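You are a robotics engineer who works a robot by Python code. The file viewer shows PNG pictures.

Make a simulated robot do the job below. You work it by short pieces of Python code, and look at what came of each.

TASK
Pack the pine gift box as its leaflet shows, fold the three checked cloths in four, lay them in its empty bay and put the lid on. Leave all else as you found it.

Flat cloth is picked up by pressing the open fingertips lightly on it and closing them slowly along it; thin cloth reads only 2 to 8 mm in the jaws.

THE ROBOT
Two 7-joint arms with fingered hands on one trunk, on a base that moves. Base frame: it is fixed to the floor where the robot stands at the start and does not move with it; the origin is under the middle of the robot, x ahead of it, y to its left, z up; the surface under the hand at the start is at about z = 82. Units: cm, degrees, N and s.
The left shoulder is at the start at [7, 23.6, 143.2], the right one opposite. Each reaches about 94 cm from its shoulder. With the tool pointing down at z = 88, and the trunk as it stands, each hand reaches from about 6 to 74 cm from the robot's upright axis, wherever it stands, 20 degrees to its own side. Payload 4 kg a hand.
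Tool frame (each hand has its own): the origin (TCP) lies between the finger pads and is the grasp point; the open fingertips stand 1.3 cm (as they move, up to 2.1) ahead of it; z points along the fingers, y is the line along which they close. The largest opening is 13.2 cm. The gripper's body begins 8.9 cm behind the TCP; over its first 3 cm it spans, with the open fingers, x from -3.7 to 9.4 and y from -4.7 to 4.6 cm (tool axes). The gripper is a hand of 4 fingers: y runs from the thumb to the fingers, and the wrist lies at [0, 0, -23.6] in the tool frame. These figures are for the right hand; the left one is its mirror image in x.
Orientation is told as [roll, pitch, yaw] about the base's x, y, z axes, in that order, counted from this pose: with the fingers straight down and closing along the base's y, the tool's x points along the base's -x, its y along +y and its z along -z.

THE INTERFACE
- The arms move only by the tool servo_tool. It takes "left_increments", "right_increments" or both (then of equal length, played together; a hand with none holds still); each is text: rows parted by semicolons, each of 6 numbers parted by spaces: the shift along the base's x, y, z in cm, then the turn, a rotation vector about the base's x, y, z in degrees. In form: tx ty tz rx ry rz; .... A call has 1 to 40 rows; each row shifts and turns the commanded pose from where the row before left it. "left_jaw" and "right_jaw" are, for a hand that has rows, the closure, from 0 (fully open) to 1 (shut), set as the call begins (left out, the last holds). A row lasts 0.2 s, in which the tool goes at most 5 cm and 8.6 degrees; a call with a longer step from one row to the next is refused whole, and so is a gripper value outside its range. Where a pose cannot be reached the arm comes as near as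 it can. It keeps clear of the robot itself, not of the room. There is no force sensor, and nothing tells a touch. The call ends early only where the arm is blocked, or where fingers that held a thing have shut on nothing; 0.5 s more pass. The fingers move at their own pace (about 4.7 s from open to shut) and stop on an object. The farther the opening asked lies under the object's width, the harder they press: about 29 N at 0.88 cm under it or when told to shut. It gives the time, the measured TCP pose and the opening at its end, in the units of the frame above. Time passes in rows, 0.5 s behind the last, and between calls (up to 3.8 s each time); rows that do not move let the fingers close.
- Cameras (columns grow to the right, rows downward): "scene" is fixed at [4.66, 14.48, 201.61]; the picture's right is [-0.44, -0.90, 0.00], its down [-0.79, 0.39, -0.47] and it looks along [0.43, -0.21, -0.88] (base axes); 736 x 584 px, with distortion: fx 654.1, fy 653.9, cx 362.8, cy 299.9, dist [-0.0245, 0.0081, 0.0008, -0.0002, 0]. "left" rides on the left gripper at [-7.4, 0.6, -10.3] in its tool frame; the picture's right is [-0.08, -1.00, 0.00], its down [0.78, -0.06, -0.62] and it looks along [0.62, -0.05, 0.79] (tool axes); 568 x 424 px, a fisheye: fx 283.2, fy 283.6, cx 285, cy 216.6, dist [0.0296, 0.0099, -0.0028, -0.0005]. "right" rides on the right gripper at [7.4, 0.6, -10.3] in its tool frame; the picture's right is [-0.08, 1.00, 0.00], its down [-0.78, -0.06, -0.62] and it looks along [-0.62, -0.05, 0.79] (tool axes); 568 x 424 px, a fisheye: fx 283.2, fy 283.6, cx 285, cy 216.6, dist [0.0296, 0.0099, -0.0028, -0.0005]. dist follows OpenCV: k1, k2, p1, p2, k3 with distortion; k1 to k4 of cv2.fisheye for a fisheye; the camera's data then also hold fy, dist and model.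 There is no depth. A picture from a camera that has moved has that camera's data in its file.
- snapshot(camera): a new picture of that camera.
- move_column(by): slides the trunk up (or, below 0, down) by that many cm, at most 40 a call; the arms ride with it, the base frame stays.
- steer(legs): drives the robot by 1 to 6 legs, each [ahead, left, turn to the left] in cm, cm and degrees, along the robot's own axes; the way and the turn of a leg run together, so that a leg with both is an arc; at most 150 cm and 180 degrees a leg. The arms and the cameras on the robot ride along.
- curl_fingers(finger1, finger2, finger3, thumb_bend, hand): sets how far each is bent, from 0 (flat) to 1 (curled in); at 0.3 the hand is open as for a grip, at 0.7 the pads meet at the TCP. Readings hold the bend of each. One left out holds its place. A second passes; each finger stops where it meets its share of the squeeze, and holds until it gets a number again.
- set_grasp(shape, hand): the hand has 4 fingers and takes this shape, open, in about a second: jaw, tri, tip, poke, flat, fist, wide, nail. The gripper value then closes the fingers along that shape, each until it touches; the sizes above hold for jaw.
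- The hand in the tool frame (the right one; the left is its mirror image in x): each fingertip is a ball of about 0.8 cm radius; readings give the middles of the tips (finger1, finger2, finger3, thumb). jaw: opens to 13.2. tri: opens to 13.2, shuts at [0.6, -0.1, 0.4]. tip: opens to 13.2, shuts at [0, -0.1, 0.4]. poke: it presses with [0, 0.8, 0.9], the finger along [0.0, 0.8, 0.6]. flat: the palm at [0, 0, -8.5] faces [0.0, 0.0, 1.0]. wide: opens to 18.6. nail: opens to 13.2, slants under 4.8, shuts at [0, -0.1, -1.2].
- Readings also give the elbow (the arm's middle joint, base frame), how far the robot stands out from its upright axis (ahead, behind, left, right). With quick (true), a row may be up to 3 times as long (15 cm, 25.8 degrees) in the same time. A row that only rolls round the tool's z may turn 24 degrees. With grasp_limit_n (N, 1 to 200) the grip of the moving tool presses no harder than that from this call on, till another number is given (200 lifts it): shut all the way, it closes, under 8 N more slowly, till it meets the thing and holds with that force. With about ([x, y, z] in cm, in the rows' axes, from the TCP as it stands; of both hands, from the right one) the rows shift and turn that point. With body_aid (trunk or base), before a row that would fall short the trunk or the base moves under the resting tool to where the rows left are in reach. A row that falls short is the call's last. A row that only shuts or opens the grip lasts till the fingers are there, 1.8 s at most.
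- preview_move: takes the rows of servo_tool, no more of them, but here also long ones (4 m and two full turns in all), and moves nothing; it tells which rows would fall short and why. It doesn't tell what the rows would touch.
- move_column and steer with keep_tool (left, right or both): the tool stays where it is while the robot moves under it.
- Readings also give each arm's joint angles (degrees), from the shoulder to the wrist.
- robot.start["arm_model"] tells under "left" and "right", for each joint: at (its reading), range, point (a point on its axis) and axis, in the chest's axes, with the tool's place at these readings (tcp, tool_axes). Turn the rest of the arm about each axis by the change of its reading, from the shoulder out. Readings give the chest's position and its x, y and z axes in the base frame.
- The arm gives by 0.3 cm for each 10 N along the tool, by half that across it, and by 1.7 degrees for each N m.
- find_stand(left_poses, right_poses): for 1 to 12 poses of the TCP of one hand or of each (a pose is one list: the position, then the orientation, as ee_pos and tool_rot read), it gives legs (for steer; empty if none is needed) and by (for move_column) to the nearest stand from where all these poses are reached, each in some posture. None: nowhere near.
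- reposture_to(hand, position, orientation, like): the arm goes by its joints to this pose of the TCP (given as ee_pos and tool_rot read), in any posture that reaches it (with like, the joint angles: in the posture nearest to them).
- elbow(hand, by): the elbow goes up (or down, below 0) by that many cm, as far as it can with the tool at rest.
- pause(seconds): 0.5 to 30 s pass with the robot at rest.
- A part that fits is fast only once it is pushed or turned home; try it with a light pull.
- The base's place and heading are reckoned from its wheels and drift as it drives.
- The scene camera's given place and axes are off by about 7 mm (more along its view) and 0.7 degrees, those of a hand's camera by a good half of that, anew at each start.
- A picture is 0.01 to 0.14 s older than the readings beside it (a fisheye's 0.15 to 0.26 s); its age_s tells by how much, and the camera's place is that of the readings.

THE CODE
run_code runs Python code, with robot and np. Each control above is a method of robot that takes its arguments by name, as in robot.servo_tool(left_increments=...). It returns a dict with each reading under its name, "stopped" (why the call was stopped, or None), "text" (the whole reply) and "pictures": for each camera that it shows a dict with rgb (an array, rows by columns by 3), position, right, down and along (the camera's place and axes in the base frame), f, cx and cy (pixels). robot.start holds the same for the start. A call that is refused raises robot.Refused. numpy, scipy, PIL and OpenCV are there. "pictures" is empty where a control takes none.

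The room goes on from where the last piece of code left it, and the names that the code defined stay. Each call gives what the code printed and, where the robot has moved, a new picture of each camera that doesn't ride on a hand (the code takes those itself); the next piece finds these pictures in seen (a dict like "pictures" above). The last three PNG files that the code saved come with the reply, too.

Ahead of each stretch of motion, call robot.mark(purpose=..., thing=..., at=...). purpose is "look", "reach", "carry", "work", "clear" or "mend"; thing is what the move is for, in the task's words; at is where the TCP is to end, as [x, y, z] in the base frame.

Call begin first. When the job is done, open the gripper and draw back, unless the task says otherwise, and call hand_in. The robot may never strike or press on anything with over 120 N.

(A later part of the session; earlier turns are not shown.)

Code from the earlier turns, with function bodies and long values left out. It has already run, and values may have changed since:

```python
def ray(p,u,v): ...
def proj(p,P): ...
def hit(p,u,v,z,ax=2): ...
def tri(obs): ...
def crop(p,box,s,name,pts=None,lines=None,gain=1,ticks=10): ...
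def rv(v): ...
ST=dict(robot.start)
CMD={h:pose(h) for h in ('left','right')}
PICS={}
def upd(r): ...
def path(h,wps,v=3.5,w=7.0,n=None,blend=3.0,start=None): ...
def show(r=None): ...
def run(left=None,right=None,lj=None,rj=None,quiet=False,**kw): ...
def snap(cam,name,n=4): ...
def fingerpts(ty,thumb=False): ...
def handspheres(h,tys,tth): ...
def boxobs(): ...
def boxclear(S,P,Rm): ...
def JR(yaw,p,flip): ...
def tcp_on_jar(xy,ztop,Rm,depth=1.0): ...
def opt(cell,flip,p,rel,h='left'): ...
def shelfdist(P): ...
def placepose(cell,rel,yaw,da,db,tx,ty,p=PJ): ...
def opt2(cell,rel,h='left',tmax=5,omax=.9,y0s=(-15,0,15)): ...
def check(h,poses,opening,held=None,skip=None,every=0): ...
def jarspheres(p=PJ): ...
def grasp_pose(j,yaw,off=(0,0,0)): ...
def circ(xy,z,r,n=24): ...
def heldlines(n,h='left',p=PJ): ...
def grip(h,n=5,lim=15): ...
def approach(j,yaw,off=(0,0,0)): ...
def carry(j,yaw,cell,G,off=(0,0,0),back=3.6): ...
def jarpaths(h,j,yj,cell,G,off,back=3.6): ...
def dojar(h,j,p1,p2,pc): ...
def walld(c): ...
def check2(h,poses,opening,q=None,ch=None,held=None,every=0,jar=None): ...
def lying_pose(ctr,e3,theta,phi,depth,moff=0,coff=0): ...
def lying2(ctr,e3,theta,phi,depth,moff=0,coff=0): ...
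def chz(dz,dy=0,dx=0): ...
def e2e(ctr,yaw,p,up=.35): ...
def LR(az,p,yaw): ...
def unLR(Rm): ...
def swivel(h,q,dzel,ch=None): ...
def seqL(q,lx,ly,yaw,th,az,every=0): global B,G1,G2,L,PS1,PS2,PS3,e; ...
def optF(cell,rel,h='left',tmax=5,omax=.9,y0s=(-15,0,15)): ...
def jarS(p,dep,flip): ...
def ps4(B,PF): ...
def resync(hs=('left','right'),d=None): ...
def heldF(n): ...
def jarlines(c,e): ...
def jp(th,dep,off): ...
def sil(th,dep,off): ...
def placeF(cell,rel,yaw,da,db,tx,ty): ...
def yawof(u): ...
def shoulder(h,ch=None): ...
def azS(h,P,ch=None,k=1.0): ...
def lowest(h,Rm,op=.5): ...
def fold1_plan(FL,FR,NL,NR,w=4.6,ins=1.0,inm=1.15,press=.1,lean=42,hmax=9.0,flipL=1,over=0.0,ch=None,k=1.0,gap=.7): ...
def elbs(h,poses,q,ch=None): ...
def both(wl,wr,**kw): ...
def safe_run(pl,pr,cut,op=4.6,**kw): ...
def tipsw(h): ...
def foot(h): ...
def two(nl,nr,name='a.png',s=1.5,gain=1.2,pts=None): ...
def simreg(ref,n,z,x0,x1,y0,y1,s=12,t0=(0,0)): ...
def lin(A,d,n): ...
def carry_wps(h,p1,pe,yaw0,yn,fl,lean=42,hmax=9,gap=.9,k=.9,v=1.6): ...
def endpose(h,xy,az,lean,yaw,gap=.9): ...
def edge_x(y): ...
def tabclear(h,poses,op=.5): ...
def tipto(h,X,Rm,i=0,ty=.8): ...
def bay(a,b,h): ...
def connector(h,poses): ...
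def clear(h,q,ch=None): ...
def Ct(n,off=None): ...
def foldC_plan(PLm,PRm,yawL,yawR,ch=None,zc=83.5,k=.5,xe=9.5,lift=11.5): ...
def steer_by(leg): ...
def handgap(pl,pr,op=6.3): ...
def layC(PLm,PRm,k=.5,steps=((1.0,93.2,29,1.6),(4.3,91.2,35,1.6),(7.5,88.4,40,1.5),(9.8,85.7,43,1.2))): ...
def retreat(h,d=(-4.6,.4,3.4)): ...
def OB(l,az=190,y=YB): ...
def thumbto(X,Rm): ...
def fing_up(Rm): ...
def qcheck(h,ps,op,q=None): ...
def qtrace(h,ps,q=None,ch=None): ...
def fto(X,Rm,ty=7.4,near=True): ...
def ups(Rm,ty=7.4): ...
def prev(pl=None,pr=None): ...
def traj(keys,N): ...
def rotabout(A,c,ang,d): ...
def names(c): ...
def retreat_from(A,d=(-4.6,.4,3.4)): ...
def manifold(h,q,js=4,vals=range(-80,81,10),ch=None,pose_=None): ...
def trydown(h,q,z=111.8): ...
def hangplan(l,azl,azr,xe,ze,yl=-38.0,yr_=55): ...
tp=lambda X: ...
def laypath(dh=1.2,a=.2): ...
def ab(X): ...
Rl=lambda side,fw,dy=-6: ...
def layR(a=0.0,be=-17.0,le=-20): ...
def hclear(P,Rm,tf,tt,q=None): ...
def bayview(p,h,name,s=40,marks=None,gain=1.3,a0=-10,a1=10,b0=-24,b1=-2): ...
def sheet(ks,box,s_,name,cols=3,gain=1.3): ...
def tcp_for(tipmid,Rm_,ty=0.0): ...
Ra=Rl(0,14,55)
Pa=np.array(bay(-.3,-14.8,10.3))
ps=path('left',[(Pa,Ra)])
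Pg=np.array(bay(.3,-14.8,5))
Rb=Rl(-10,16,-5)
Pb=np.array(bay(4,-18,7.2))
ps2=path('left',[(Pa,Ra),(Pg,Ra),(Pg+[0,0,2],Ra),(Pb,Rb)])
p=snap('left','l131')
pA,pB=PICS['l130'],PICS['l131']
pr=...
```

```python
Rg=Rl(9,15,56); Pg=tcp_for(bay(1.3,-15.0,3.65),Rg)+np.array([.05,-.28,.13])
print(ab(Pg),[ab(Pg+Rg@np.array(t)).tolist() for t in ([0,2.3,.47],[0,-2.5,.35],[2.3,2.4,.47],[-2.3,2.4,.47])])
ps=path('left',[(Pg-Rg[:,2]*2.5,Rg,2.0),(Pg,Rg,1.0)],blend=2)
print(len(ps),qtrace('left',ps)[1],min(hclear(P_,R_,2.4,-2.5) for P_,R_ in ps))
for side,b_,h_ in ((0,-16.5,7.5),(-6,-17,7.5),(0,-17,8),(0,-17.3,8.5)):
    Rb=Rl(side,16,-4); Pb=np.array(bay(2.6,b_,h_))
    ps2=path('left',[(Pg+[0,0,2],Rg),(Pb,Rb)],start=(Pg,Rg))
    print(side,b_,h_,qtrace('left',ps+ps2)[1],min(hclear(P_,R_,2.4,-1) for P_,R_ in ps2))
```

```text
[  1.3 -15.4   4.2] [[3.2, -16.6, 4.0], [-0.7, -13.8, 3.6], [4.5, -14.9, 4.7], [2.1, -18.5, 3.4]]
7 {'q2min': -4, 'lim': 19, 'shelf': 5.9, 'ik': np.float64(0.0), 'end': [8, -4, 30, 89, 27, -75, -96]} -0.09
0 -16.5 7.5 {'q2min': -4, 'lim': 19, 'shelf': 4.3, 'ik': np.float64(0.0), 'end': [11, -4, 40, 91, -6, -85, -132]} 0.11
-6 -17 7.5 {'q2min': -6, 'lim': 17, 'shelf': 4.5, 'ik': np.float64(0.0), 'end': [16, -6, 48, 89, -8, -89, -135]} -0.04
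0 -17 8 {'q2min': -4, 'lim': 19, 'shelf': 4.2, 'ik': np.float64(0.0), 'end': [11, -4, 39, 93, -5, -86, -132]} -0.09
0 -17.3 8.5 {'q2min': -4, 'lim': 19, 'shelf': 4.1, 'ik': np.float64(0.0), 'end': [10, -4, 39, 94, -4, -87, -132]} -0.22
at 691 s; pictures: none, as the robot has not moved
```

```python
Rg=Rl(3,14,58); Pg=tcp_for(bay(1.35,-14.8,3.65),Rg)+np.array([.05,-.28,.13])
ps=path('left',[(Pg-Rg[:,2]*2.5,Rg,2.0),(Pg,Rg,1.0)],blend=2)
print(len(ps),qtrace('left',ps)[1],min(hclear(P_,R_,2.4,-2.5) for P_,R_ in ps))
r=upd(robot.curl_fingers(finger2=.61,thumb_bend=.585,hand='left'))
run(left=ps)
print([ab(t).tolist() for t in tipsw('left')])
p=snap('left','l132'); crop(p,(130,0,470,300),3.2,'a.png',gain=1.3,ticks=20)
```

```text
7 {'q2min': -4, 'lim': 19, 'shelf': 5.5, 'ik': np.float64(0.0), 'end': [12, -4, 36, 86, 26, -79, -98]} 0.86
left [49.87  1.91 87.1 ] [9.5, 10.2, -124.3] open 4.29 err [-0.05  0.2  -0.15] 0.7 q [12.3, -4.1, 36.2, 86.2, 28.2, -79.7, -99.7] elb [17.41, -22.3, 111.6]
right [ 38.48 -65.86  92.09] [-13.5, -9.4, 51.0] open 3.98 err [-0.02  0.14  0.09] 0.4 q [-17.4, 6.5, 1.9, 121.1, -61.9, -84.2, -76.3] elb [0.09, -72.71, 111.2]
t 693.8 base [0.38, -44.87, -0.3] chest [0.71, -45.13, 145.04] stopped None
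[[2.2, -18.1, 3.6], [3.3, -16.1, 4.0], [4.4, -14.2, 4.3], [-1.1, -13.4, 3.4]]
at 694 s; pictures: scene, a.png
```

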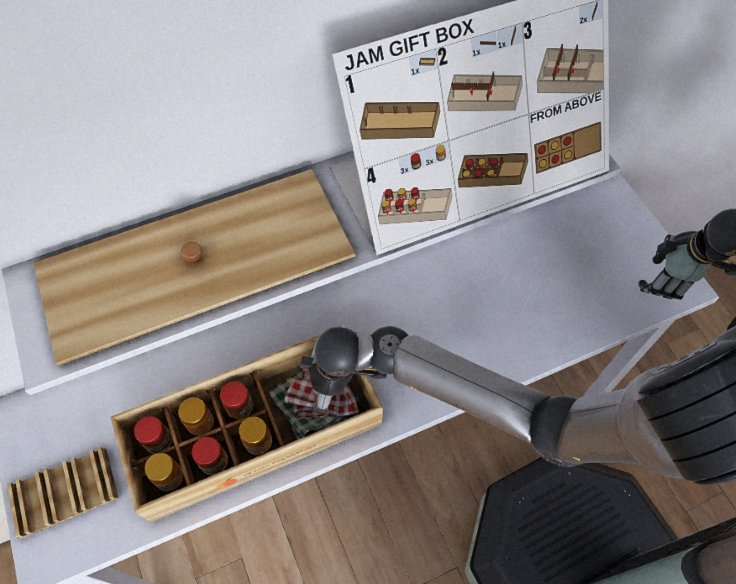

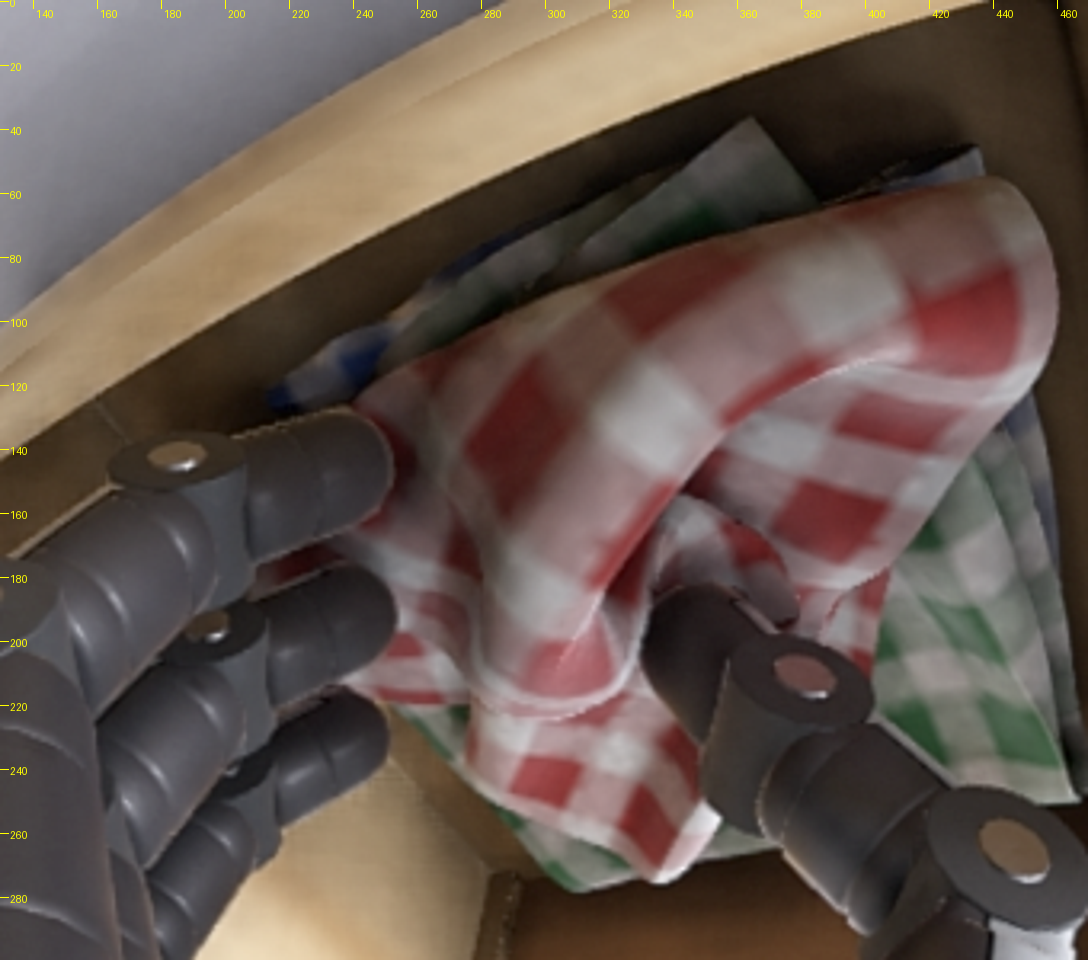

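```python
p=PICS['l132']; Pm,Rm_=p['tool']
for nm,uv in {'#4':(324,166),'#5':(308,207),'white45':(297,186),'end':(300,222),'white34':(330,130),'#3':(372,119)}.items():
    print(nm,[(ab(hit(p,*uv,bay(0,0,h_)[2])).tolist(),np.round((hit(p,*uv,bay(0,0,h_)[2])-Pm)@Rm_,1).tolist()) for h_ in (4,4.7,5.4)])
```

```text
#4 [([-1.1, -16.4, 4.0], [-2.4, -1.2, -0.6]), ([-1.4, -16.8, 4.7], [-2.8, -1.0, -1.3]), ([-1.6, -17.3, 5.4], [-3.2, -0.9, -2.1])]
#5 [([0.4, -14.5, 4.0], [-0.1, -0.9, -0.1]), ([0.1, -15.1, 4.7], [-0.7, -0.8, -0.9]), ([-0.3, -15.7, 5.4], [-1.3, -0.6, -1.7])]
white45 [([0.4, -15.8, 4.0], [-1.2, -0.3, -0.2]), ([-0.0, -16.3, 4.7], [-1.7, -0.2, -1.0]), ([-0.4, -16.8, 5.4], [-2.2, -0.1, -1.8])]
end [([1.2, -13.7, 4.0], [1.0, -0.7, 0.1]), ([0.8, -14.4, 4.7], [0.3, -0.5, -0.7]), ([0.4, -15.1, 5.4], [-0.4, -0.4, -1.5])]
white34 [([-1.9, -17.8, 4.0], [-4.0, -1.1, -0.9]), ([-2.1, -18.1, 4.7], [-4.3, -1.0, -1.6]), ([-2.3, -18.5, 5.4], [-4.6, -0.9, -2.4])]
#3 [([-3.5, -17.7, 4.0], [-4.7, -2.4, -1.2]), ([-3.5, -18.0, 4.7], [-5.0, -2.2, -1.9]), ([-3.6, -18.4, 5.4], [-5.2, -2.0, -2.6])]
at 694 s; pictures: none, as the robot has not moved
```

```python
P0_,R0_=CMD['left']; Tt=P0_+R0_@[0,-2.7,.35]
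for ang,sd in ((-12,0),(-18,0),(-18,-5),(-24,-6)):
    Rr_=rv([sd,0,0])@rv([0,0,ang]); Rn=Rr_@R0_; Pn=Tt+Rr_@(P0_-Tt)
    print(ang,sd,ab(Pn),np.round((Pn-P0_)@R0_,1),hclear(Pn,Rn,2.4,-2.7),qtrace('left',[(Pn,Rn)])[1],[ab(Pn+Rn@np.array(t)).tolist() for t in ([0,.8,.47],[-2.3,2.4,.47])])
```

```text
-12 0 [  1.  -15.5   4.2] [-0.5 -0.1 -0.1] 0.31 {'q2min': -5, 'lim': 18, 'shelf': 6.4, 'ik': np.float64(0.0), 'end': [13, -5, 40, 86, 20, -82, -108]} [[1.6, -16.1, 3.9], [1.2, -18.8, 3.7]]
-18 0 [  0.7 -15.7   4.2] [-0.8 -0.1 -0.2] 0.14 {'q2min': -5, 'lim': 18, 'shelf': 6.6, 'ik': np.float64(0.0), 'end': [13, -5, 42, 86, 17, -83, -112]} [[1.4, -16.3, 3.9], [0.6, -19.0, 3.7]]
-18 -5 [  0.7 -15.6   4.4] [-0.7 -0.2 -0.3] 0.79 {'q2min': -5, 'lim': 18, 'shelf': 6.7, 'ik': np.float64(0.0), 'end': [17, -5, 47, 84, 16, -87, -115]} [[1.4, -16.3, 4.1], [0.6, -19.0, 4.2]]
-24 -6 [  0.5 -15.8   4.5] [-0.9 -0.3 -0.5] 0.73 {'q2min': -5, 'lim': 18, 'shelf': 6.9, 'ik': np.float64(0.0), 'end': [18, -5, 50, 83, 13, -89, -120]} [[1.1, -16.5, 4.2], [0.0, -19.1, 4.3]]
at 694 s; pictures: none, as the robot has not moved
```

```python
Rr_=rv([-2,0,0])@rv([0,0,-18]); Rn=Rr_@R0_; Pn=Tt+Rr_@(P0_-Tt)+[0,.1,-.25]
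print(hclear(Pn,Rn,2.4,-2.7))
run(left=path('left',[(Pn,Rn)],blend=1.5),quiet=True)
r=upd(robot.curl_fingers(finger2=.76,thumb_bend=.71,hand='left')); show(); print(ST['left_bend'],ST['left_fingertips'])
p=snap('left','l133'); crop(p,(130,0,470,300),3.2,'a.png',gain=1.3,ticks=20)
```

```text
0.38
left [49.25  1.54 86.96] [11.1, 9.2, -141.9] open 2.77 err [-0.07  0.26 -0.11] 0.7 q [14.1, -5.2, 44.2, 86.0, 14.9, -84.3, -111.4] elb [18.21, -22.6, 111.9]
right [ 38.49 -65.86  92.09] [-13.5, -9.3, 51.0] open 3.98 err [-0.01  0.14  0.09] 0.4 q [-17.4, 6.5, 1.9, 121.0, -61.9, -84.2, -76.3] elb [0.09, -72.71, 111.2]
t 696.5 base [0.38, -44.87, -0.3] chest [0.72, -45.12, 145.02] stopped None
[0.6, 0.72, 0.61, 0.69] [[-2.31, 2.41, 0.47], [0.03, 0.57, 0.08], [2.27, 2.3, 0.55], [-0.04, -1.26, 0.43]]
at 696 s; pictures: scene, a.png
```

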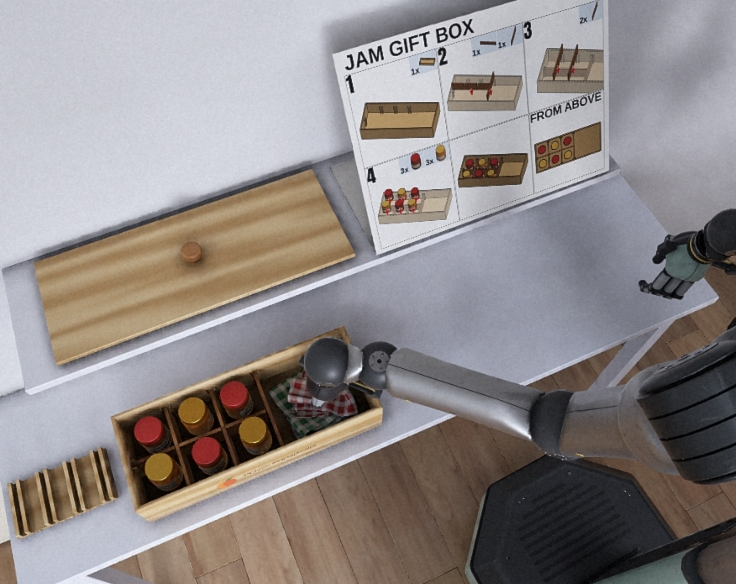

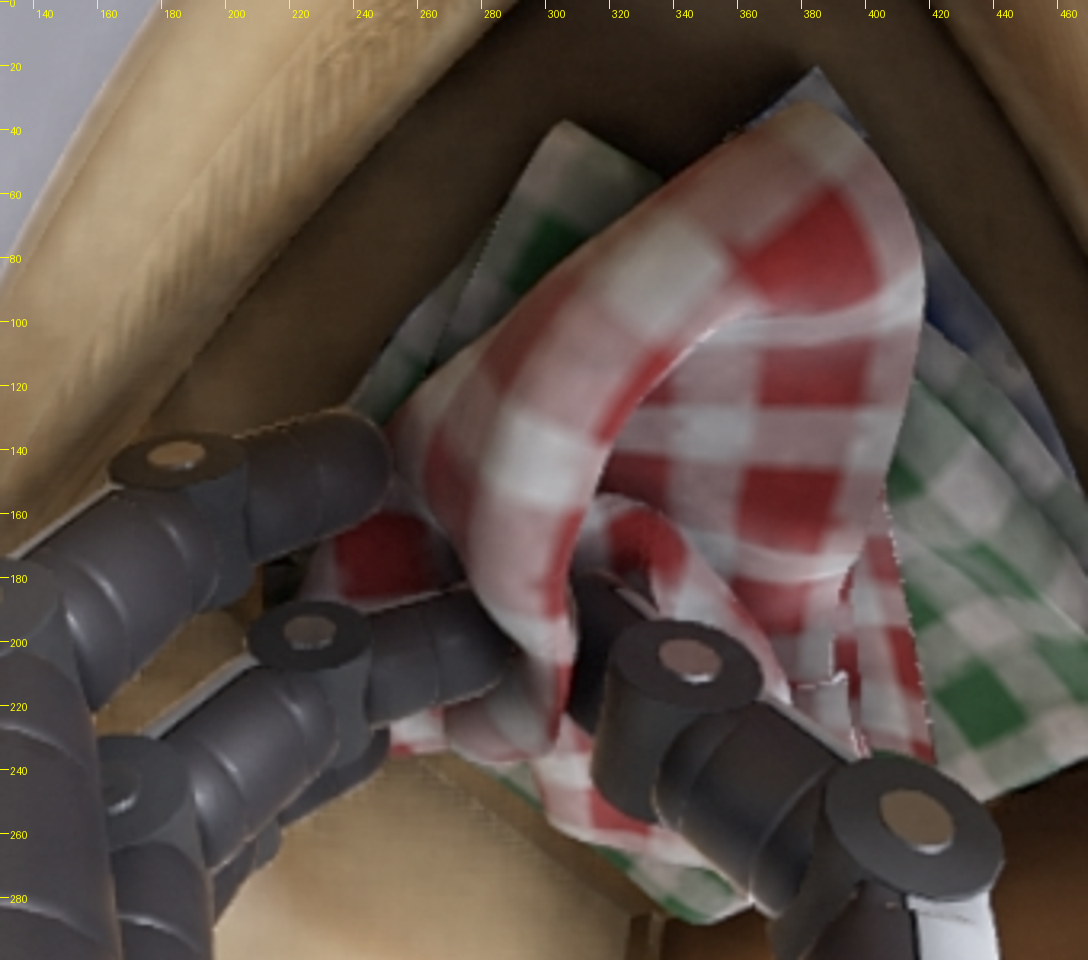

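```python
Rb=Rl(0,16,-2); Pb=np.array(bay(3.2,-16.5,8.2))+[0,-.25,0]
ps=path('left',[(CMD['left'][0]+[.6,0,1.5],Rl(1,15,34),1.2),(Pb,Rb,1.2)],w=6,blend=2)
print(len(ps),qtrace('left',ps)[1],min(hclear(P_+[0,.25,0],R_,2.4,-1.2) for P_,R_ in ps))
```

```text
10 {'q2min': -5, 'lim': 18, 'shelf': 3.6, 'ik': np.float64(0.0), 'end': [11, -3, 38, 92, -2, -86, -131]} 0.45
at 696 s; pictures: none, as the robot has not moved
```

```python
robot.mark(purpose='mend',thing='red checked cloth',at=[float(v) for v in Pb])
run(left=ps)
p=snap('left','l134'); s=snap('scene','s134')
crop(p,(130,0,500,300),3,'a.png',gain=1.3,ticks=20)
crop(s,(250,330,390,450),7,'b.png',gain=1.2)
```

```text
left [51.65  0.17 91.15] [-1.8, 15.9, 174.7] open 2.73 err [-0.07  0.21 -0.08] 0.4 q [10.8, -3.5, 38.6, 92.8, -4.2, -86.2, -129.6] elb [16.37, -21.8, 111.3]
right [ 38.49 -65.87  92.09] [-13.5, -9.3, 51.0] open 3.98 err [-0.01  0.13  0.09] 0.4 q [-17.4, 6.5, 1.9, 121.0, -61.9, -84.2, -76.3] elb [0.11, -72.81, 111.2]
t 698.9 base [0.38, -44.88, -0.3] chest [0.73, -45.12, 145.02] stopped None
at 699 s; pictures: scene, a.png, b.png
```

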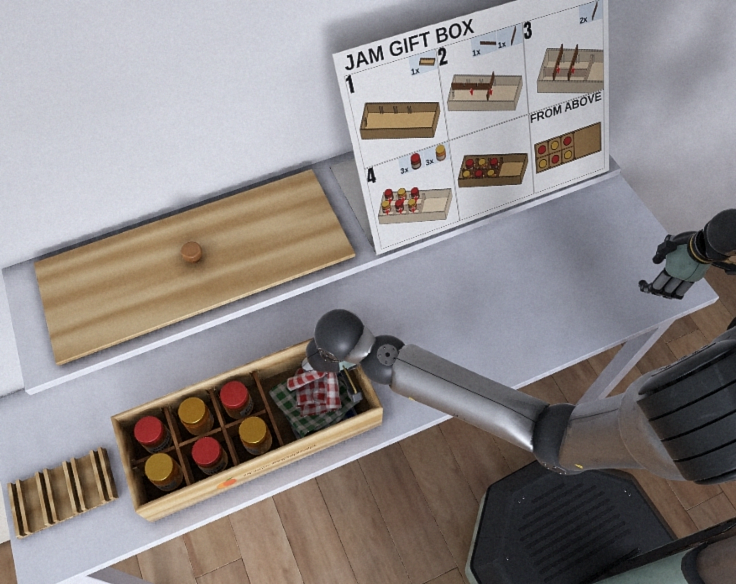

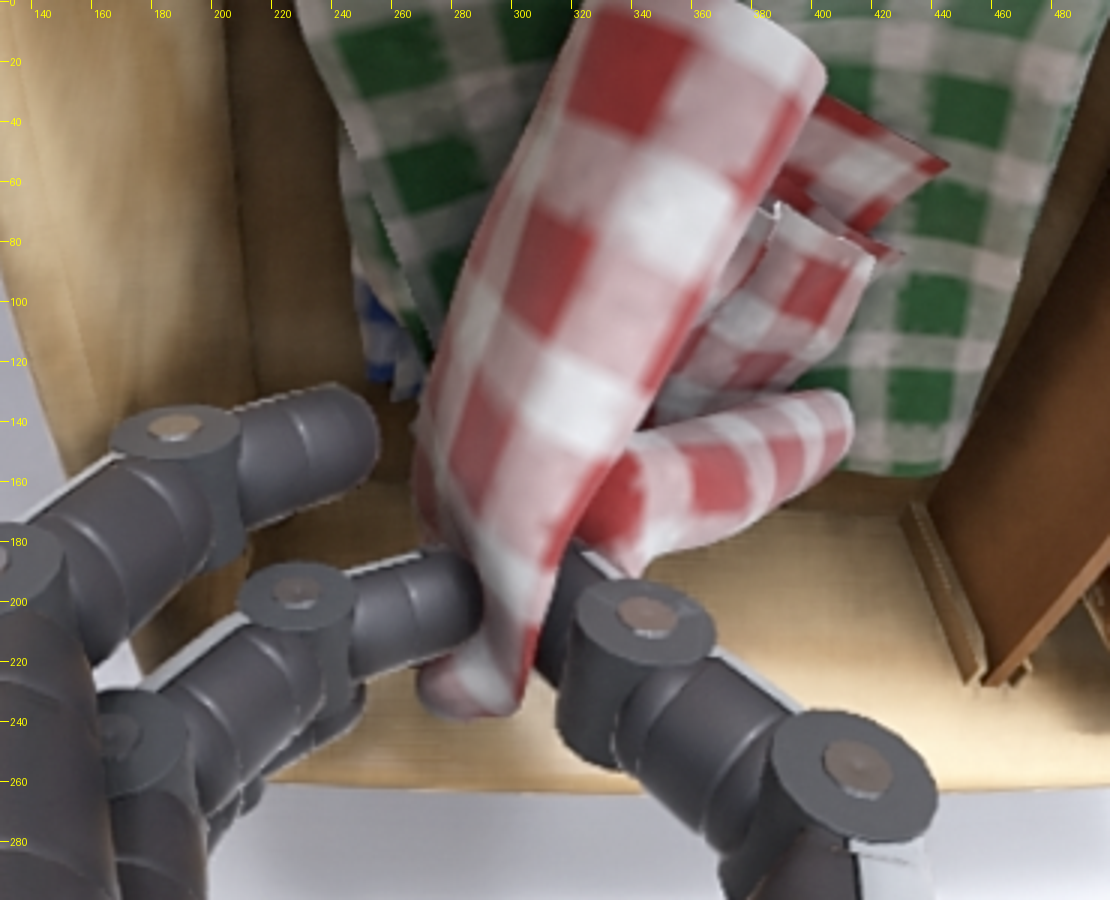

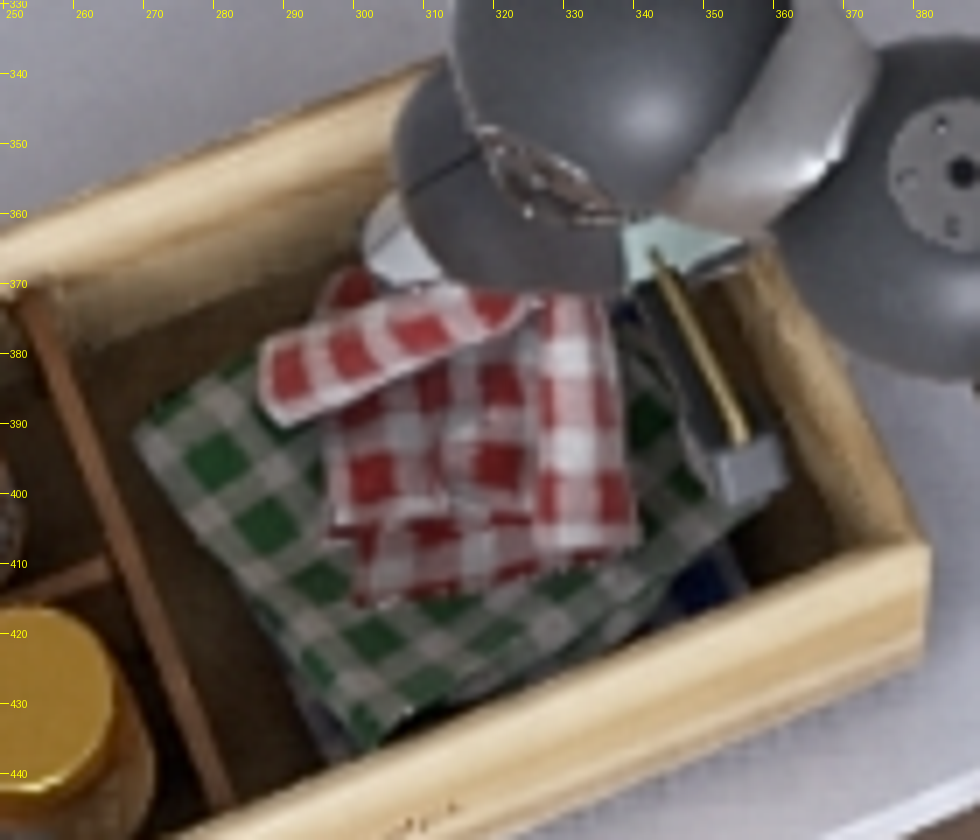

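```python
p=PICS['l134']; s=dict(PICS['s134']); s['position']=s['position']+np.array([1.8,.2,0]); Pm,Rm_=p['tool']
for nm,(a_,b_) in {'white23':((354,72),(330.5,393.5)),'white34':((324,135),(330.5,381)),'Nwhite':((385,12),(331,407)),'F':((411,138),(288.5,388.5)),'cor1':((446,54),(299.5,415.5)),'cor2':((432,84),(295.5,406.5)),'cor3':((421,88),(298,404)),'red':((402,92),(302.5,397.5))}.items():
    X,e=tri([(p,*a_),(s,*b_)]); print(nm,ab(X),e,np.round((X-Pm)@Rm_,1), ab(hit(p,*a_,bay(0,0,1.7)[2])))
for d in (9,10,11):
    print(d,[np.round((p['position']+d*ray(p,*uv)-Pm)@Rm_,1).tolist() for uv in ((385,12),(354,72),(324,135),(303,195))])
```

```text
white23 [ -3.3 -15.    8.3] [0.03, 0.03] [-6.2 -1.4 -1.9] [ -0.3 -13.1   1.7]
white34 [ -1.3 -15.7   9. ] [0.08, 0.08] [-4.1 -0.7 -2.1] [  4.2 -14.1   1.7]
Nwhite [ -5.2 -14.2   7.4] [0.14, 0.14] [-8.2 -2.1 -1.5] [ -3.9 -12.1   1.7]
F [ 3.  -8.7  2.6] [0.17, 0.17] [-1.9 -7.7  5.4] [ 3.8 -8.2  1.7]
cor1 [-2.8 -8.7  2.6] [0.16, 0.16] [-7.5 -7.5  3.9] [-2.4 -8.1  1.7]
cor2 [-0.8 -8.7  2.3] [0.15, 0.15] [-5.6 -7.6  4.7] [-0.4 -8.3  1.7]
cor3 [-0.5 -9.3  2.4] [0.19, 0.19] [-5.3 -7.   4.7] [ 0.  -8.9  1.7]
red [  0.1 -10.4   2.6] [0.02, 0.02] [-4.7 -5.9  4.6] [  0.5 -10.    1.7]
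9 [[-8.1, -2.1, -1.8], [-6.1, -1.5, -1.6], [-4.1, -0.8, -2.0], [-2.4, -0.3, -2.8]]
10 [[-8.2, -2.4, -0.8], [-6.0, -1.7, -0.7], [-3.8, -0.9, -1.1], [-1.8, -0.4, -2.0]]
11 [[-8.3, -2.7, 0.1], [-5.9, -1.9, 0.3], [-3.4, -1.1, -0.2], [-1.3, -0.5, -1.2]]
at 699 s; pictures: none, as the robot has not moved
```

```python
for fw in (22,28,35):
    Rb=Rl(0,fw,-2); Pb=np.array(bay(3.0,-12.5,16))
    ps=path('left',[(np.array(bay(3.0,-14.8,12)),Rl(0,(16+fw)/2,-2),1.5),(Pb,Rb,1.5)],w=6,blend=2)
    print(fw,len(ps),qtrace('left',ps)[1],min(hclear(P_+[0,.25,0],R_,2.4,-1.2) for P_,R_ in ps))
```

```text
22 8 {'q2min': -5, 'lim': 18, 'shelf': 1.0, 'ik': np.float64(0.0), 'end': [18, -5, 50, 100, -8, -94, -137]} 0.9
28 8 {'q2min': -11, 'lim': 12, 'shelf': 2.5, 'ik': np.float64(0.0), 'end': [21, -11, 58, 102, -11, -90, -143]} 0.89
35 8 {'q2min': -16, 'lim': 7, 'shelf': 3.9, 'ik': np.float64(0.0), 'end': [28, -16, 72, 104, -17, -86, -150]} 0.89
at 699 s; pictures: none, as the robot has not moved
```

```python
Rb=Rl(3,20,-2); Pb=np.array(bay(1.0,-13.5,15.5))
ps=path('left',[(np.array(bay(2.6,-15,11.5)),Rl(1,19,-2),1.5),(Pb,Rb,1.5)],w=6,blend=2)
q_,inf=qtrace('left',ps); print(len(ps),inf)
assert inf['q2min']>-8 and inf['shelf']>=2.9
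robot.mark(purpose='mend',thing='red checked cloth',at=[float(v) for v in Pb])
run(left=ps)
p=snap('left','l135'); s=snap('scene','s135'); r_=snap('right','r135')
crop(p,(130,0,500,300),3,'a.png',gain=1.3,ticks=20)
crop(s,(250,330,390,450),7,'b.png',gain=1.2)
```

```text
8 {'q2min': -5, 'lim': 18, 'shelf': 2.5, 'ik': np.float64(0.0), 'end': [13, -5, 45, 104, -7, -93, -135]}
Traceback (most recent call last):
  File "code359", line 4, in <module>
    assert inf['q2min']>-8 and inf['shelf']>=2.9
           ^^^^^^^^^^^^^^^^^^^^^^^^^^^^^^^^^^^^^
AssertionError
at 699 s; pictures: none, as the robot has not moved
```

```python
Rb=Rl(3,22,-2); Pb=np.array(bay(0.5,-13.5,15.3))
ps=path('left',[(np.array(bay(2.2,-15,11.5)),Rl(1,20,-2),1.5),(Pb,Rb,1.5)],w=6,blend=2)
q_,inf=qtrace('left',ps); print(len(ps),inf)
assert inf['q2min']>-8 and inf['shelf']>=3.2
robot.mark(purpose='mend',thing='red checked cloth',at=[float(v) for v in Pb])
run(left=ps)
p=snap('left','l135'); s=snap('scene','s135'); r_=snap('right','r135')
crop(p,(130,0,500,300),3,'a.png',gain=1.3,ticks=20)
crop(s,(250,330,390,450),7,'b.png',gain=1.2)
```

```text
8 {'q2min': -8, 'lim': 15, 'shelf': 3.5, 'ik': np.float64(0.0), 'end': [13, -8, 48, 105, -8, -92, -137]}
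Traceback (most recent call last):
  File "code360", line 4, in <module>
    assert inf['q2min']>-8 and inf['shelf']>=3.2
           ^^^^^^^^^^^^^^^^^^^^^^^^^^^^^^^^^^^^^
AssertionError
at 699 s; pictures: none, as the robot has not moved
```

```python
best=None
for sd in (0,4,8):
  for fw in (17,19,21):
    for a_ in (0.5,0,-.5):
        Rb=Rl(sd,fw,-2); Pb=np.array(bay(a_,-13.5,15.2))
        ps=path('left',[(np.array(bay(1.8,-15,11.3)),Rl(sd/2,(16+fw)/2+.5,-2),1.5),(Pb,Rb,1.5)],w=6,blend=2)
        q_,inf=qtrace('left',ps)
        if inf['q2min']>-7 and inf['shelf']>=3.3: print(sd,fw,a_,inf); best=best or (ps,Pb)
ps,Pb=best
robot.mark(purpose='mend',thing='red checked cloth',at=[float(v) for v in Pb])
run(left=ps)
p=snap('left','l135'); s=snap('scene','s135'); r_=snap('right','r135')
crop(p,(130,0,500,300),3,'a.png',gain=1.3,ticks=20)
crop(s,(250,330,390,450),7,'b.png',gain=1.2)
```

```text
0 17 -0.5 {'q2min': -5, 'lim': 17, 'shelf': 3.3, 'ik': np.float64(0.0), 'end': [14, -5, 47, 103, -7, -98, -136]}
0 19 0 {'q2min': -6, 'lim': 17, 'shelf': 3.3, 'ik': np.float64(0.0), 'end': [15, -6, 49, 103, -7, -96, -137]}
4 17 -0.5 {'q2min': -3, 'lim': 20, 'shelf': 3.3, 'ik': np.float64(0.0), 'end': [10, -3, 42, 105, -6, -95, -133]}
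4 19 0 {'q2min': -5, 'lim': 18, 'shelf': 3.3, 'ik': np.float64(0.0), 'end': [11, -5, 44, 105, -7, -93, -134]}
4 19 -0.5 {'q2min': -5, 'lim': 18, 'shelf': 3.7, 'ik': np.float64(0.0), 'end': [11, -5, 45, 106, -7, -94, -135]}
4 21 0.5 {'q2min': -6, 'lim': 17, 'shelf': 3.3, 'ik': np.float64(0.0), 'end': [12, -6, 46, 105, -7, -92, -135]}
8 19 -0.5 {'q2min': -3, 'lim': 20, 'shelf': 3.7, 'ik': np.float64(0.0), 'end': [6, -3, 39, 107, -5, -91, -131]}
8 21 0.5 {'q2min': -4, 'lim': 19, 'shelf': 3.3, 'ik': np.float64(0.0), 'end': [7, -4, 40, 107, -6, -89, -132]}
8 21 0 {'q2min': -5, 'lim': 18, 'shelf': 3.7, 'ik': np.float64(0.0), 'end': [7, -5, 41, 107, -6, -89, -132]}
8 21 -0.5 {'q2min': -5, 'lim': 18, 'shelf': 3.8, 'ik': np.float64(0.0), 'end': [7, -5, 42, 108, -7, -89, -133]}
left [48.13  3.65 98.09] [-1.9, 16.9, 174.7] open 2.79 err [-0.07  0.24 -0.14] 0.4 q [13.6, -5.0, 47.6, 104.0, -7.9, -97.7, -135.0] elb [17.7, -22.41, 111.7]
right [ 38.49 -65.86  92.09] [-13.5, -9.3, 51.0] open 3.98 err [-0.01  0.14  0.09] 0.4 q [-17.4, 6.5, 1.9, 121.0, -61.9, -84.2, -76.3] elb [0.12, -72.7, 111.2]
t 700.9 base [0.38, -44.87, -0.3] chest [0.72, -45.11, 145.02] stopped None
at 701 s; pictures: scene, a.png, b.png
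```

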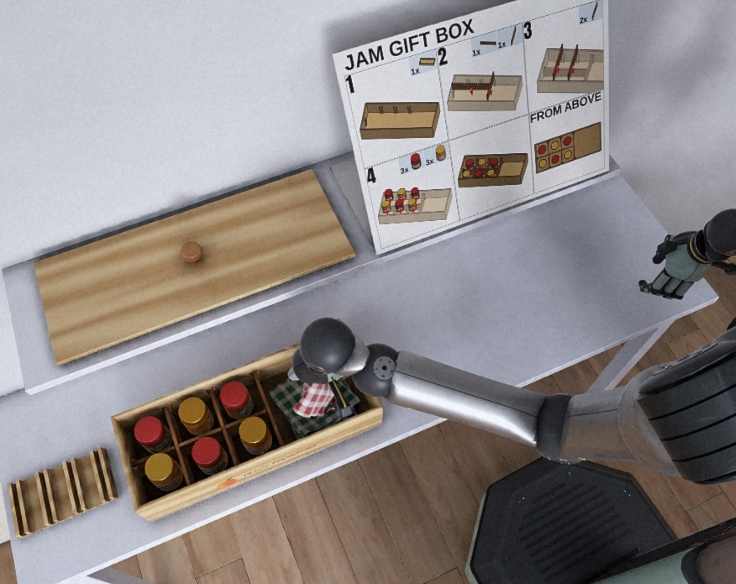

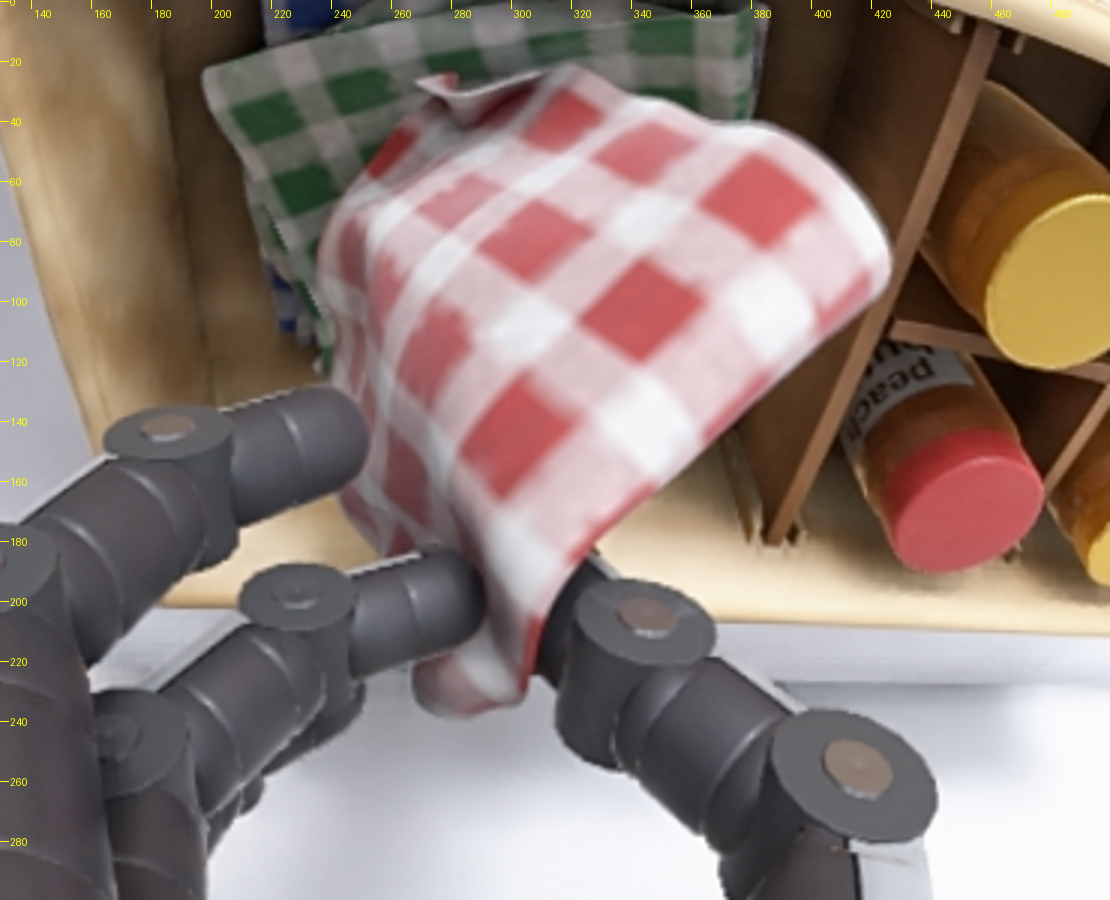

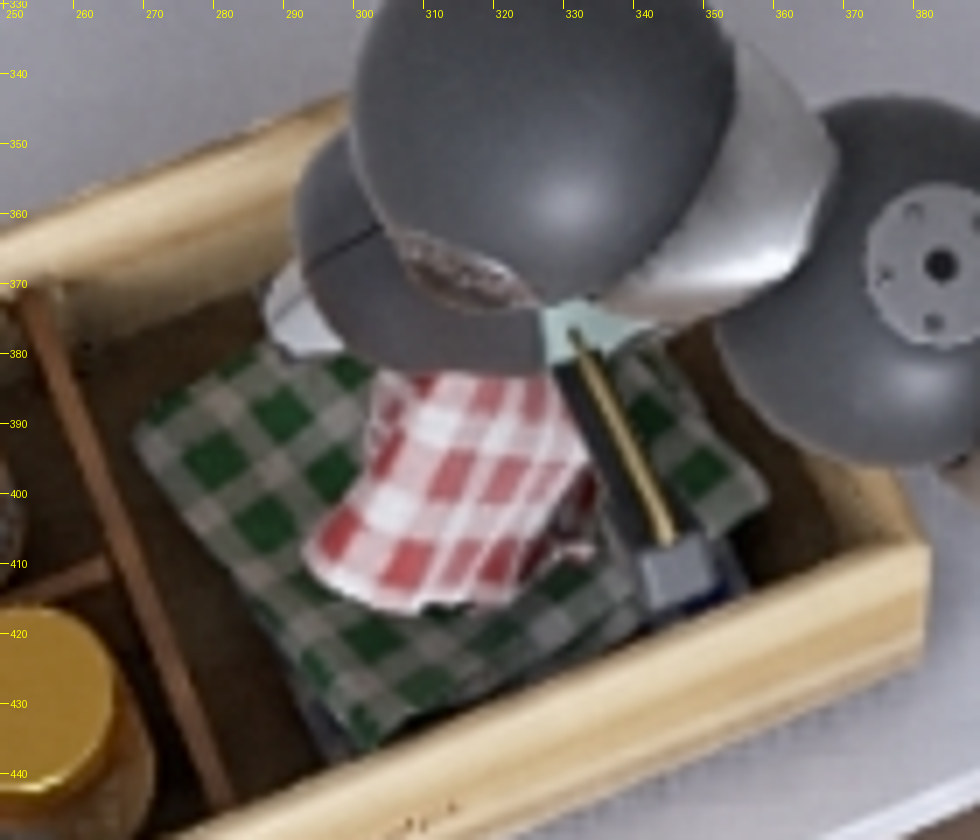

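```python
r_=PICS['r135']; print(r_['position'],r_['along'],proj(r_,np.array(bay(0,-13,10))))
crop(r_,(0,0,568,424),2,'a.png',ticks=20)
p=PICS['l135']; s=dict(PICS['s135']); s['position']=s['position']+np.array([1.8,.2,0]); Pm,Rm_=p['tool']
for nm,(a_,b_) in {'N':((426,88),(293.3,408.5)),'w23':((388,104),(302.5,402)),'w34':((344,143),(311,389)),'c':((279,29),(331,408))}.items():
    X,e=tri([(p,*a_),(s,*b_)]); print(nm,ab(X),e,np.round((X-Pm)@Rm_,1))
```

```text
[ 30.59 -70.98 100.56] [ 0.64  0.42 -0.64] [465.35 408.58]
N [-5.2 -7.7 12.7] [0.36, 0.36] [-5.3 -5.3  1.1]
w23 [-4.8 -9.6 13.3] [0.18, 0.18] [-4.7 -3.6  0.5]
w34 [ -3.7 -11.5  14.7] [0.24, 0.24] [-3.1 -1.7 -0.5]
c [ -6.8 -13.9  11. ] [0.07, 0.07] [-7.1  0.9  2. ]
at 701 s; pictures: a.png
```

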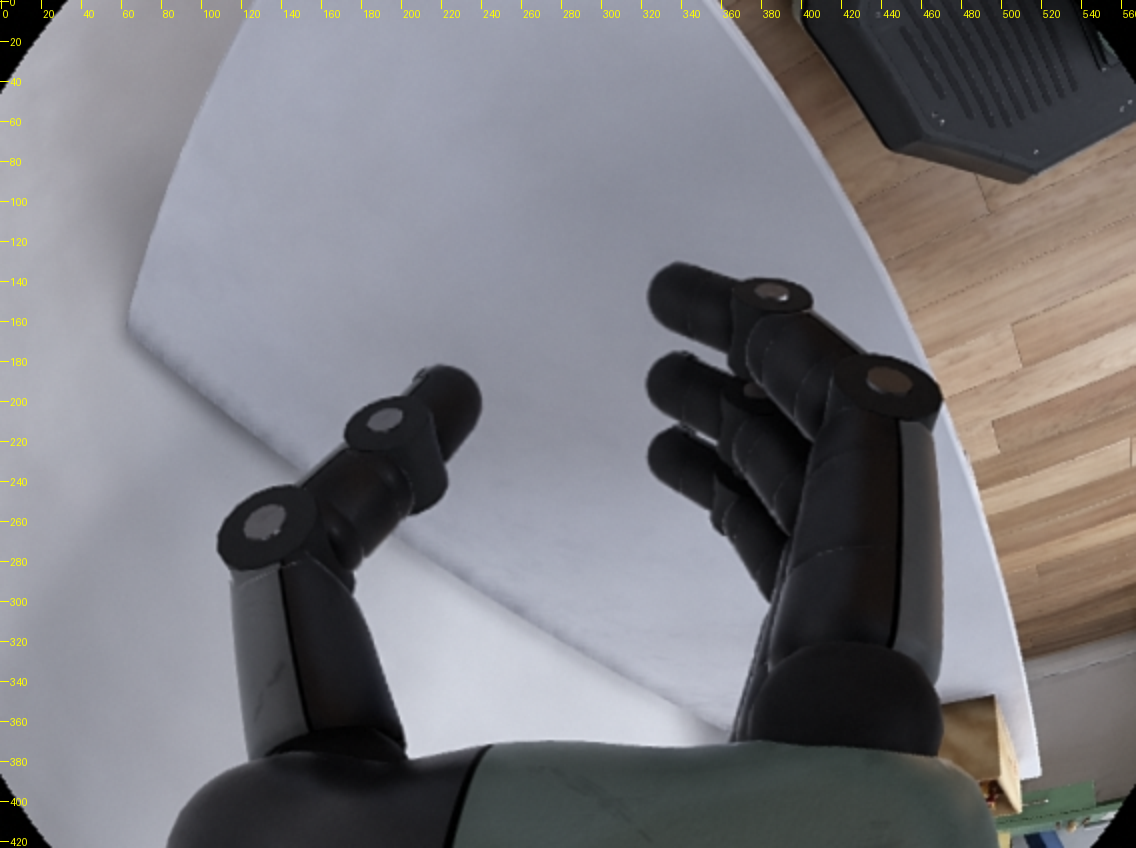

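```python
for sd,fw,dy in ((15,20,40),(22,22,40),(25,25,45)):
    Rb=Rl(sd,fw,dy); Pb=np.array(bay(-2.2,-7,17.2))
    ps=path('left',[(np.array(bay(-1,-11.5,17)),Rl(sd/3,(17+fw)/2,dy/3),2),(Pb,Rb,2)],w=6,blend=2)
    q_,inf=qtrace('left',ps); print(sd,fw,dy,len(ps),inf)
    ps2=path('left',[(np.array(bay(-1.2,-8.8,13.5)),Rl(sd-4,fw,dy),1.5),(np.array(bay(1.5,-13,8)),Rl(sd/2,18,dy-12),1.5),(np.array(bay(3.5,-16.3,4.3)),Rl(-3,16,15),1.5)],start=(Pb,Rb),w=6,blend=2)
    print('  ',len(ps2),qtrace('left',ps2,q_)[1],min(hclear(P_,R_,2.4,-1.2) for P_,R_ in ps2))
```

```text
15 20 40 9 {'q2min': -5, 'lim': 17, 'shelf': 3.3, 'ik': np.float64(0.0), 'end': [6, 2, 39, 107, 9, -88, -105]}
   14 {'q2min': -4, 'lim': 19, 'shelf': 5.0, 'ik': np.float64(0.0), 'end': [14, -4, 44, 84, -4, -82, -118]} -0.53
22 22 40 9 {'q2min': -5, 'lim': 18, 'shelf': 3.4, 'ik': np.float64(0.0), 'end': [-1, 4, 33, 110, 13, -81, -102]}
   14 {'q2min': -4, 'lim': 19, 'shelf': 5.0, 'ik': np.float64(0.0), 'end': [14, -4, 44, 84, -4, -82, -117]} -0.53
25 25 45 10 {'q2min': -5, 'lim': 18, 'shelf': 3.4, 'ik': np.float64(0.0), 'end': [-1, 0, 34, 111, 16, -75, -104]}
   14 {'q2min': -4, 'lim': 19, 'shelf': 5.0, 'ik': np.float64(0.0), 'end': [15, -4, 44, 84, -2, -82, -119]} -0.53
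at 701 s; pictures: none, as the robot has not moved
```

```python
Rb=Rl(25,25,42); Pb=np.array(bay(-2.2,-7,17.5))
ps=path('left',[(np.array(bay(-1,-11.5,17.2)),Rl(8,21,14),2),(Pb,Rb,2)],w=6,blend=2)
q_,inf=qtrace('left',ps); print(inf)
robot.mark(purpose='mend',thing='red checked cloth',at=[float(v) for v in Pb])
run(left=ps)
p=snap('left','l136'); s=snap('scene','s136')
crop(p,(130,0,500,340),2.8,'a.png',gain=1.3,ticks=20)
crop(s,(230,350,370,470),7,'b.png',gain=1.2)
```

```text
{'q2min': -5, 'lim': 18, 'shelf': 3.4, 'ik': np.float64(0.0), 'end': [-2, 1, 34, 111, 15, -76, -105]}
left [ 46.81  10.25 100.41] [-6.6, 34.3, -148.8] open 2.79 err [-0.07  0.25 -0.12] 0.4 q [-1.6, 0.8, 33.1, 111.6, 17.6, -75.5, -107.7] elb [9.11, -19.5, 110.3]
right [ 38.48 -65.85  92.09] [-13.5, -9.3, 51.0] open 3.98 err [-0.02  0.15  0.09] 0.4 q [-17.3, 6.5, 1.9, 120.9, -61.9, -84.2, -76.3] elb [0.1, -72.81, 111.21]
t 703.8 base [0.38, -44.87, -0.3] chest [0.67, -45.1, 145.03] stopped None
at 705 s; pictures: scene, a.png, b.png
```

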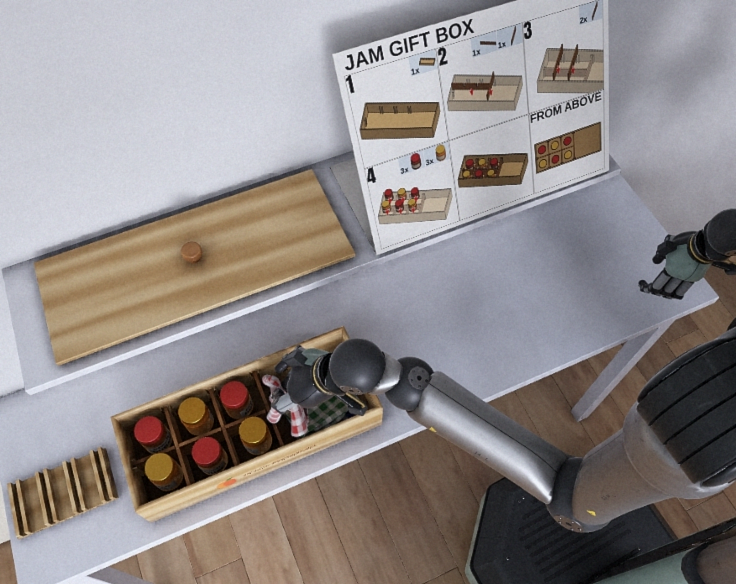

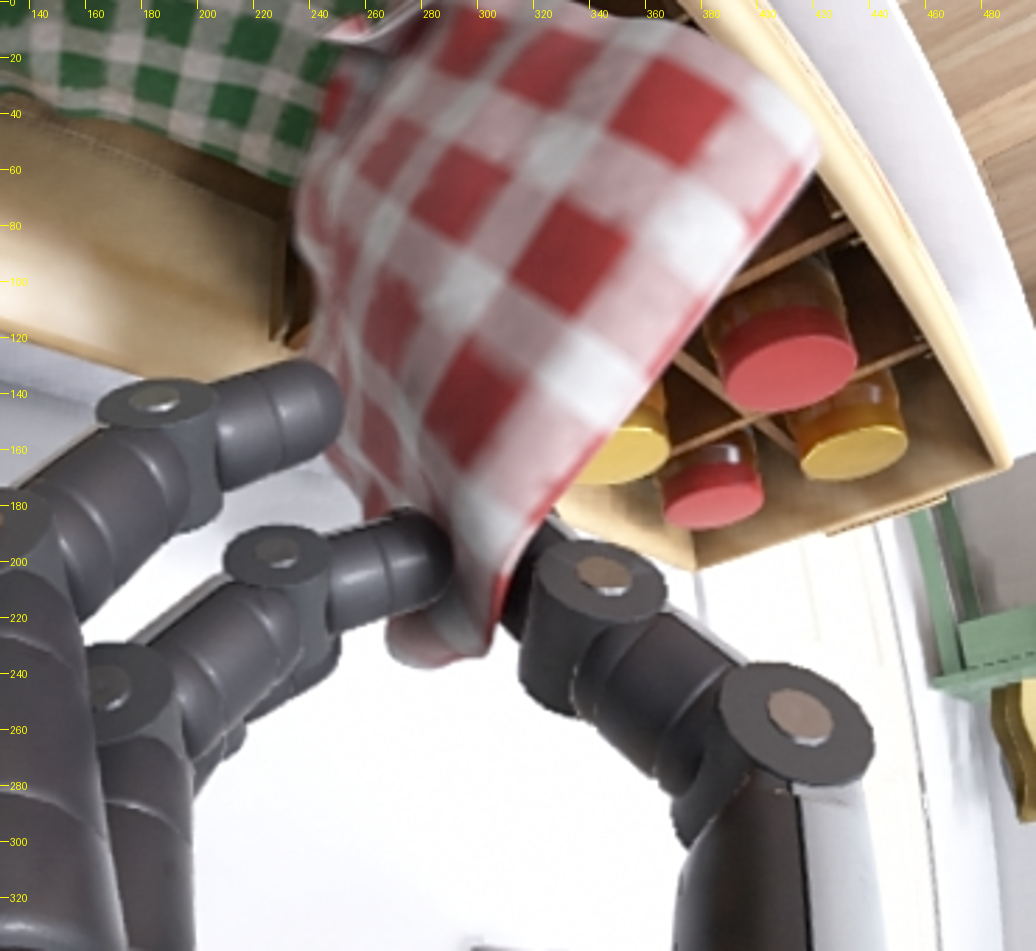

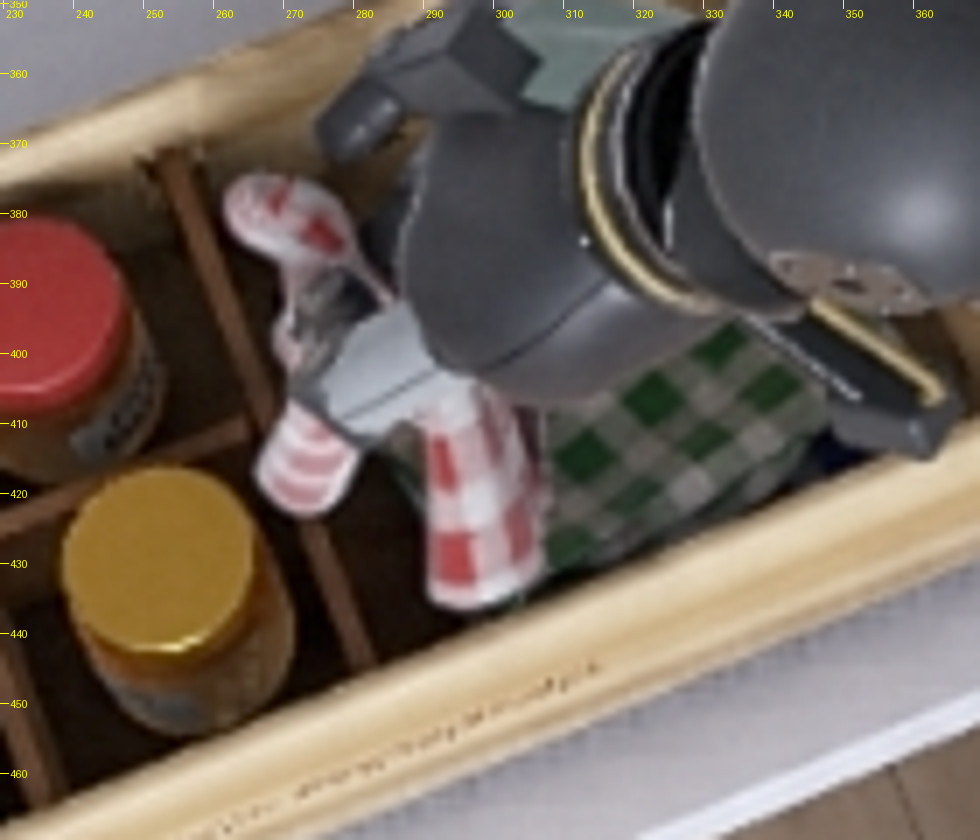

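```python
p=PICS['l136']; s=dict(PICS['s136']); s['position']=s['position']+np.array([1.8,.2,0]); Pm,Rm_=p['tool']; print(ab(Pm))
for nm,(a_,b_) in {'N':((421,52),(291,433)),'w23':((388,80),(297,421)),'w34':((344,140),(294,407))}.items():
    X,e=tri([(p,*a_),(s,*b_)]); print(nm,ab(X),e,np.round((X-Pm)@Rm_,1))
for h_ in (4,6,8,10): 
    X=hit(s,272,421,bay(0,0,h_)[2]); print('F',ab(X),round(np.linalg.norm(X-Pm),1),end='; ')
    X=hit(s,305.5,421,bay(0,0,h_)[2]); print('bulge',ab(X),round(np.linalg.norm(X-Pm),1),end='; ')
    X=hit(p,246,13,bay(0,0,h_)[2]); print('c',ab(X),round(np.linalg.norm(X-Pm),1))
crop(p,(190,0,350,130),6,'a.png',gain=1.5,ticks=10)
```

```text
[-2.3 -6.8 17.4]
N [-9.3 -6.1 13.2] [0.41, 0.41] [-6.8 -4.5  0.9]
w23 [-8.2 -7.6 14.9] [0.26, 0.26] [-5.8 -2.8 -0.7]
w34 [-6.2 -7.8 16.5] [0.17, 0.17] [-3.7 -1.5 -1.3]
F [-2.5 -3.7  4. ] 13.7; bulge [-4.8 -9.3  4. ] 13.9; c [-1.6 -8.9  4. ] 13.6
F [-3.2 -3.7  6. ] 11.8; bulge [-5.5 -9.2  6. ] 12.1; c [-2.7 -9.6  6. ] 11.7
F [-3.9 -3.7  8. ] 10.0; bulge [-6.2 -9.2  8. ] 10.4; c [ -3.7 -10.3   8. ] 10.1
F [-4.6 -3.8 10. ] 8.3; bulge [-6.8 -9.1 10. ] 9.0; c [ -4.8 -11.   10. ] 8.9
at 705 s; pictures: a.png
```

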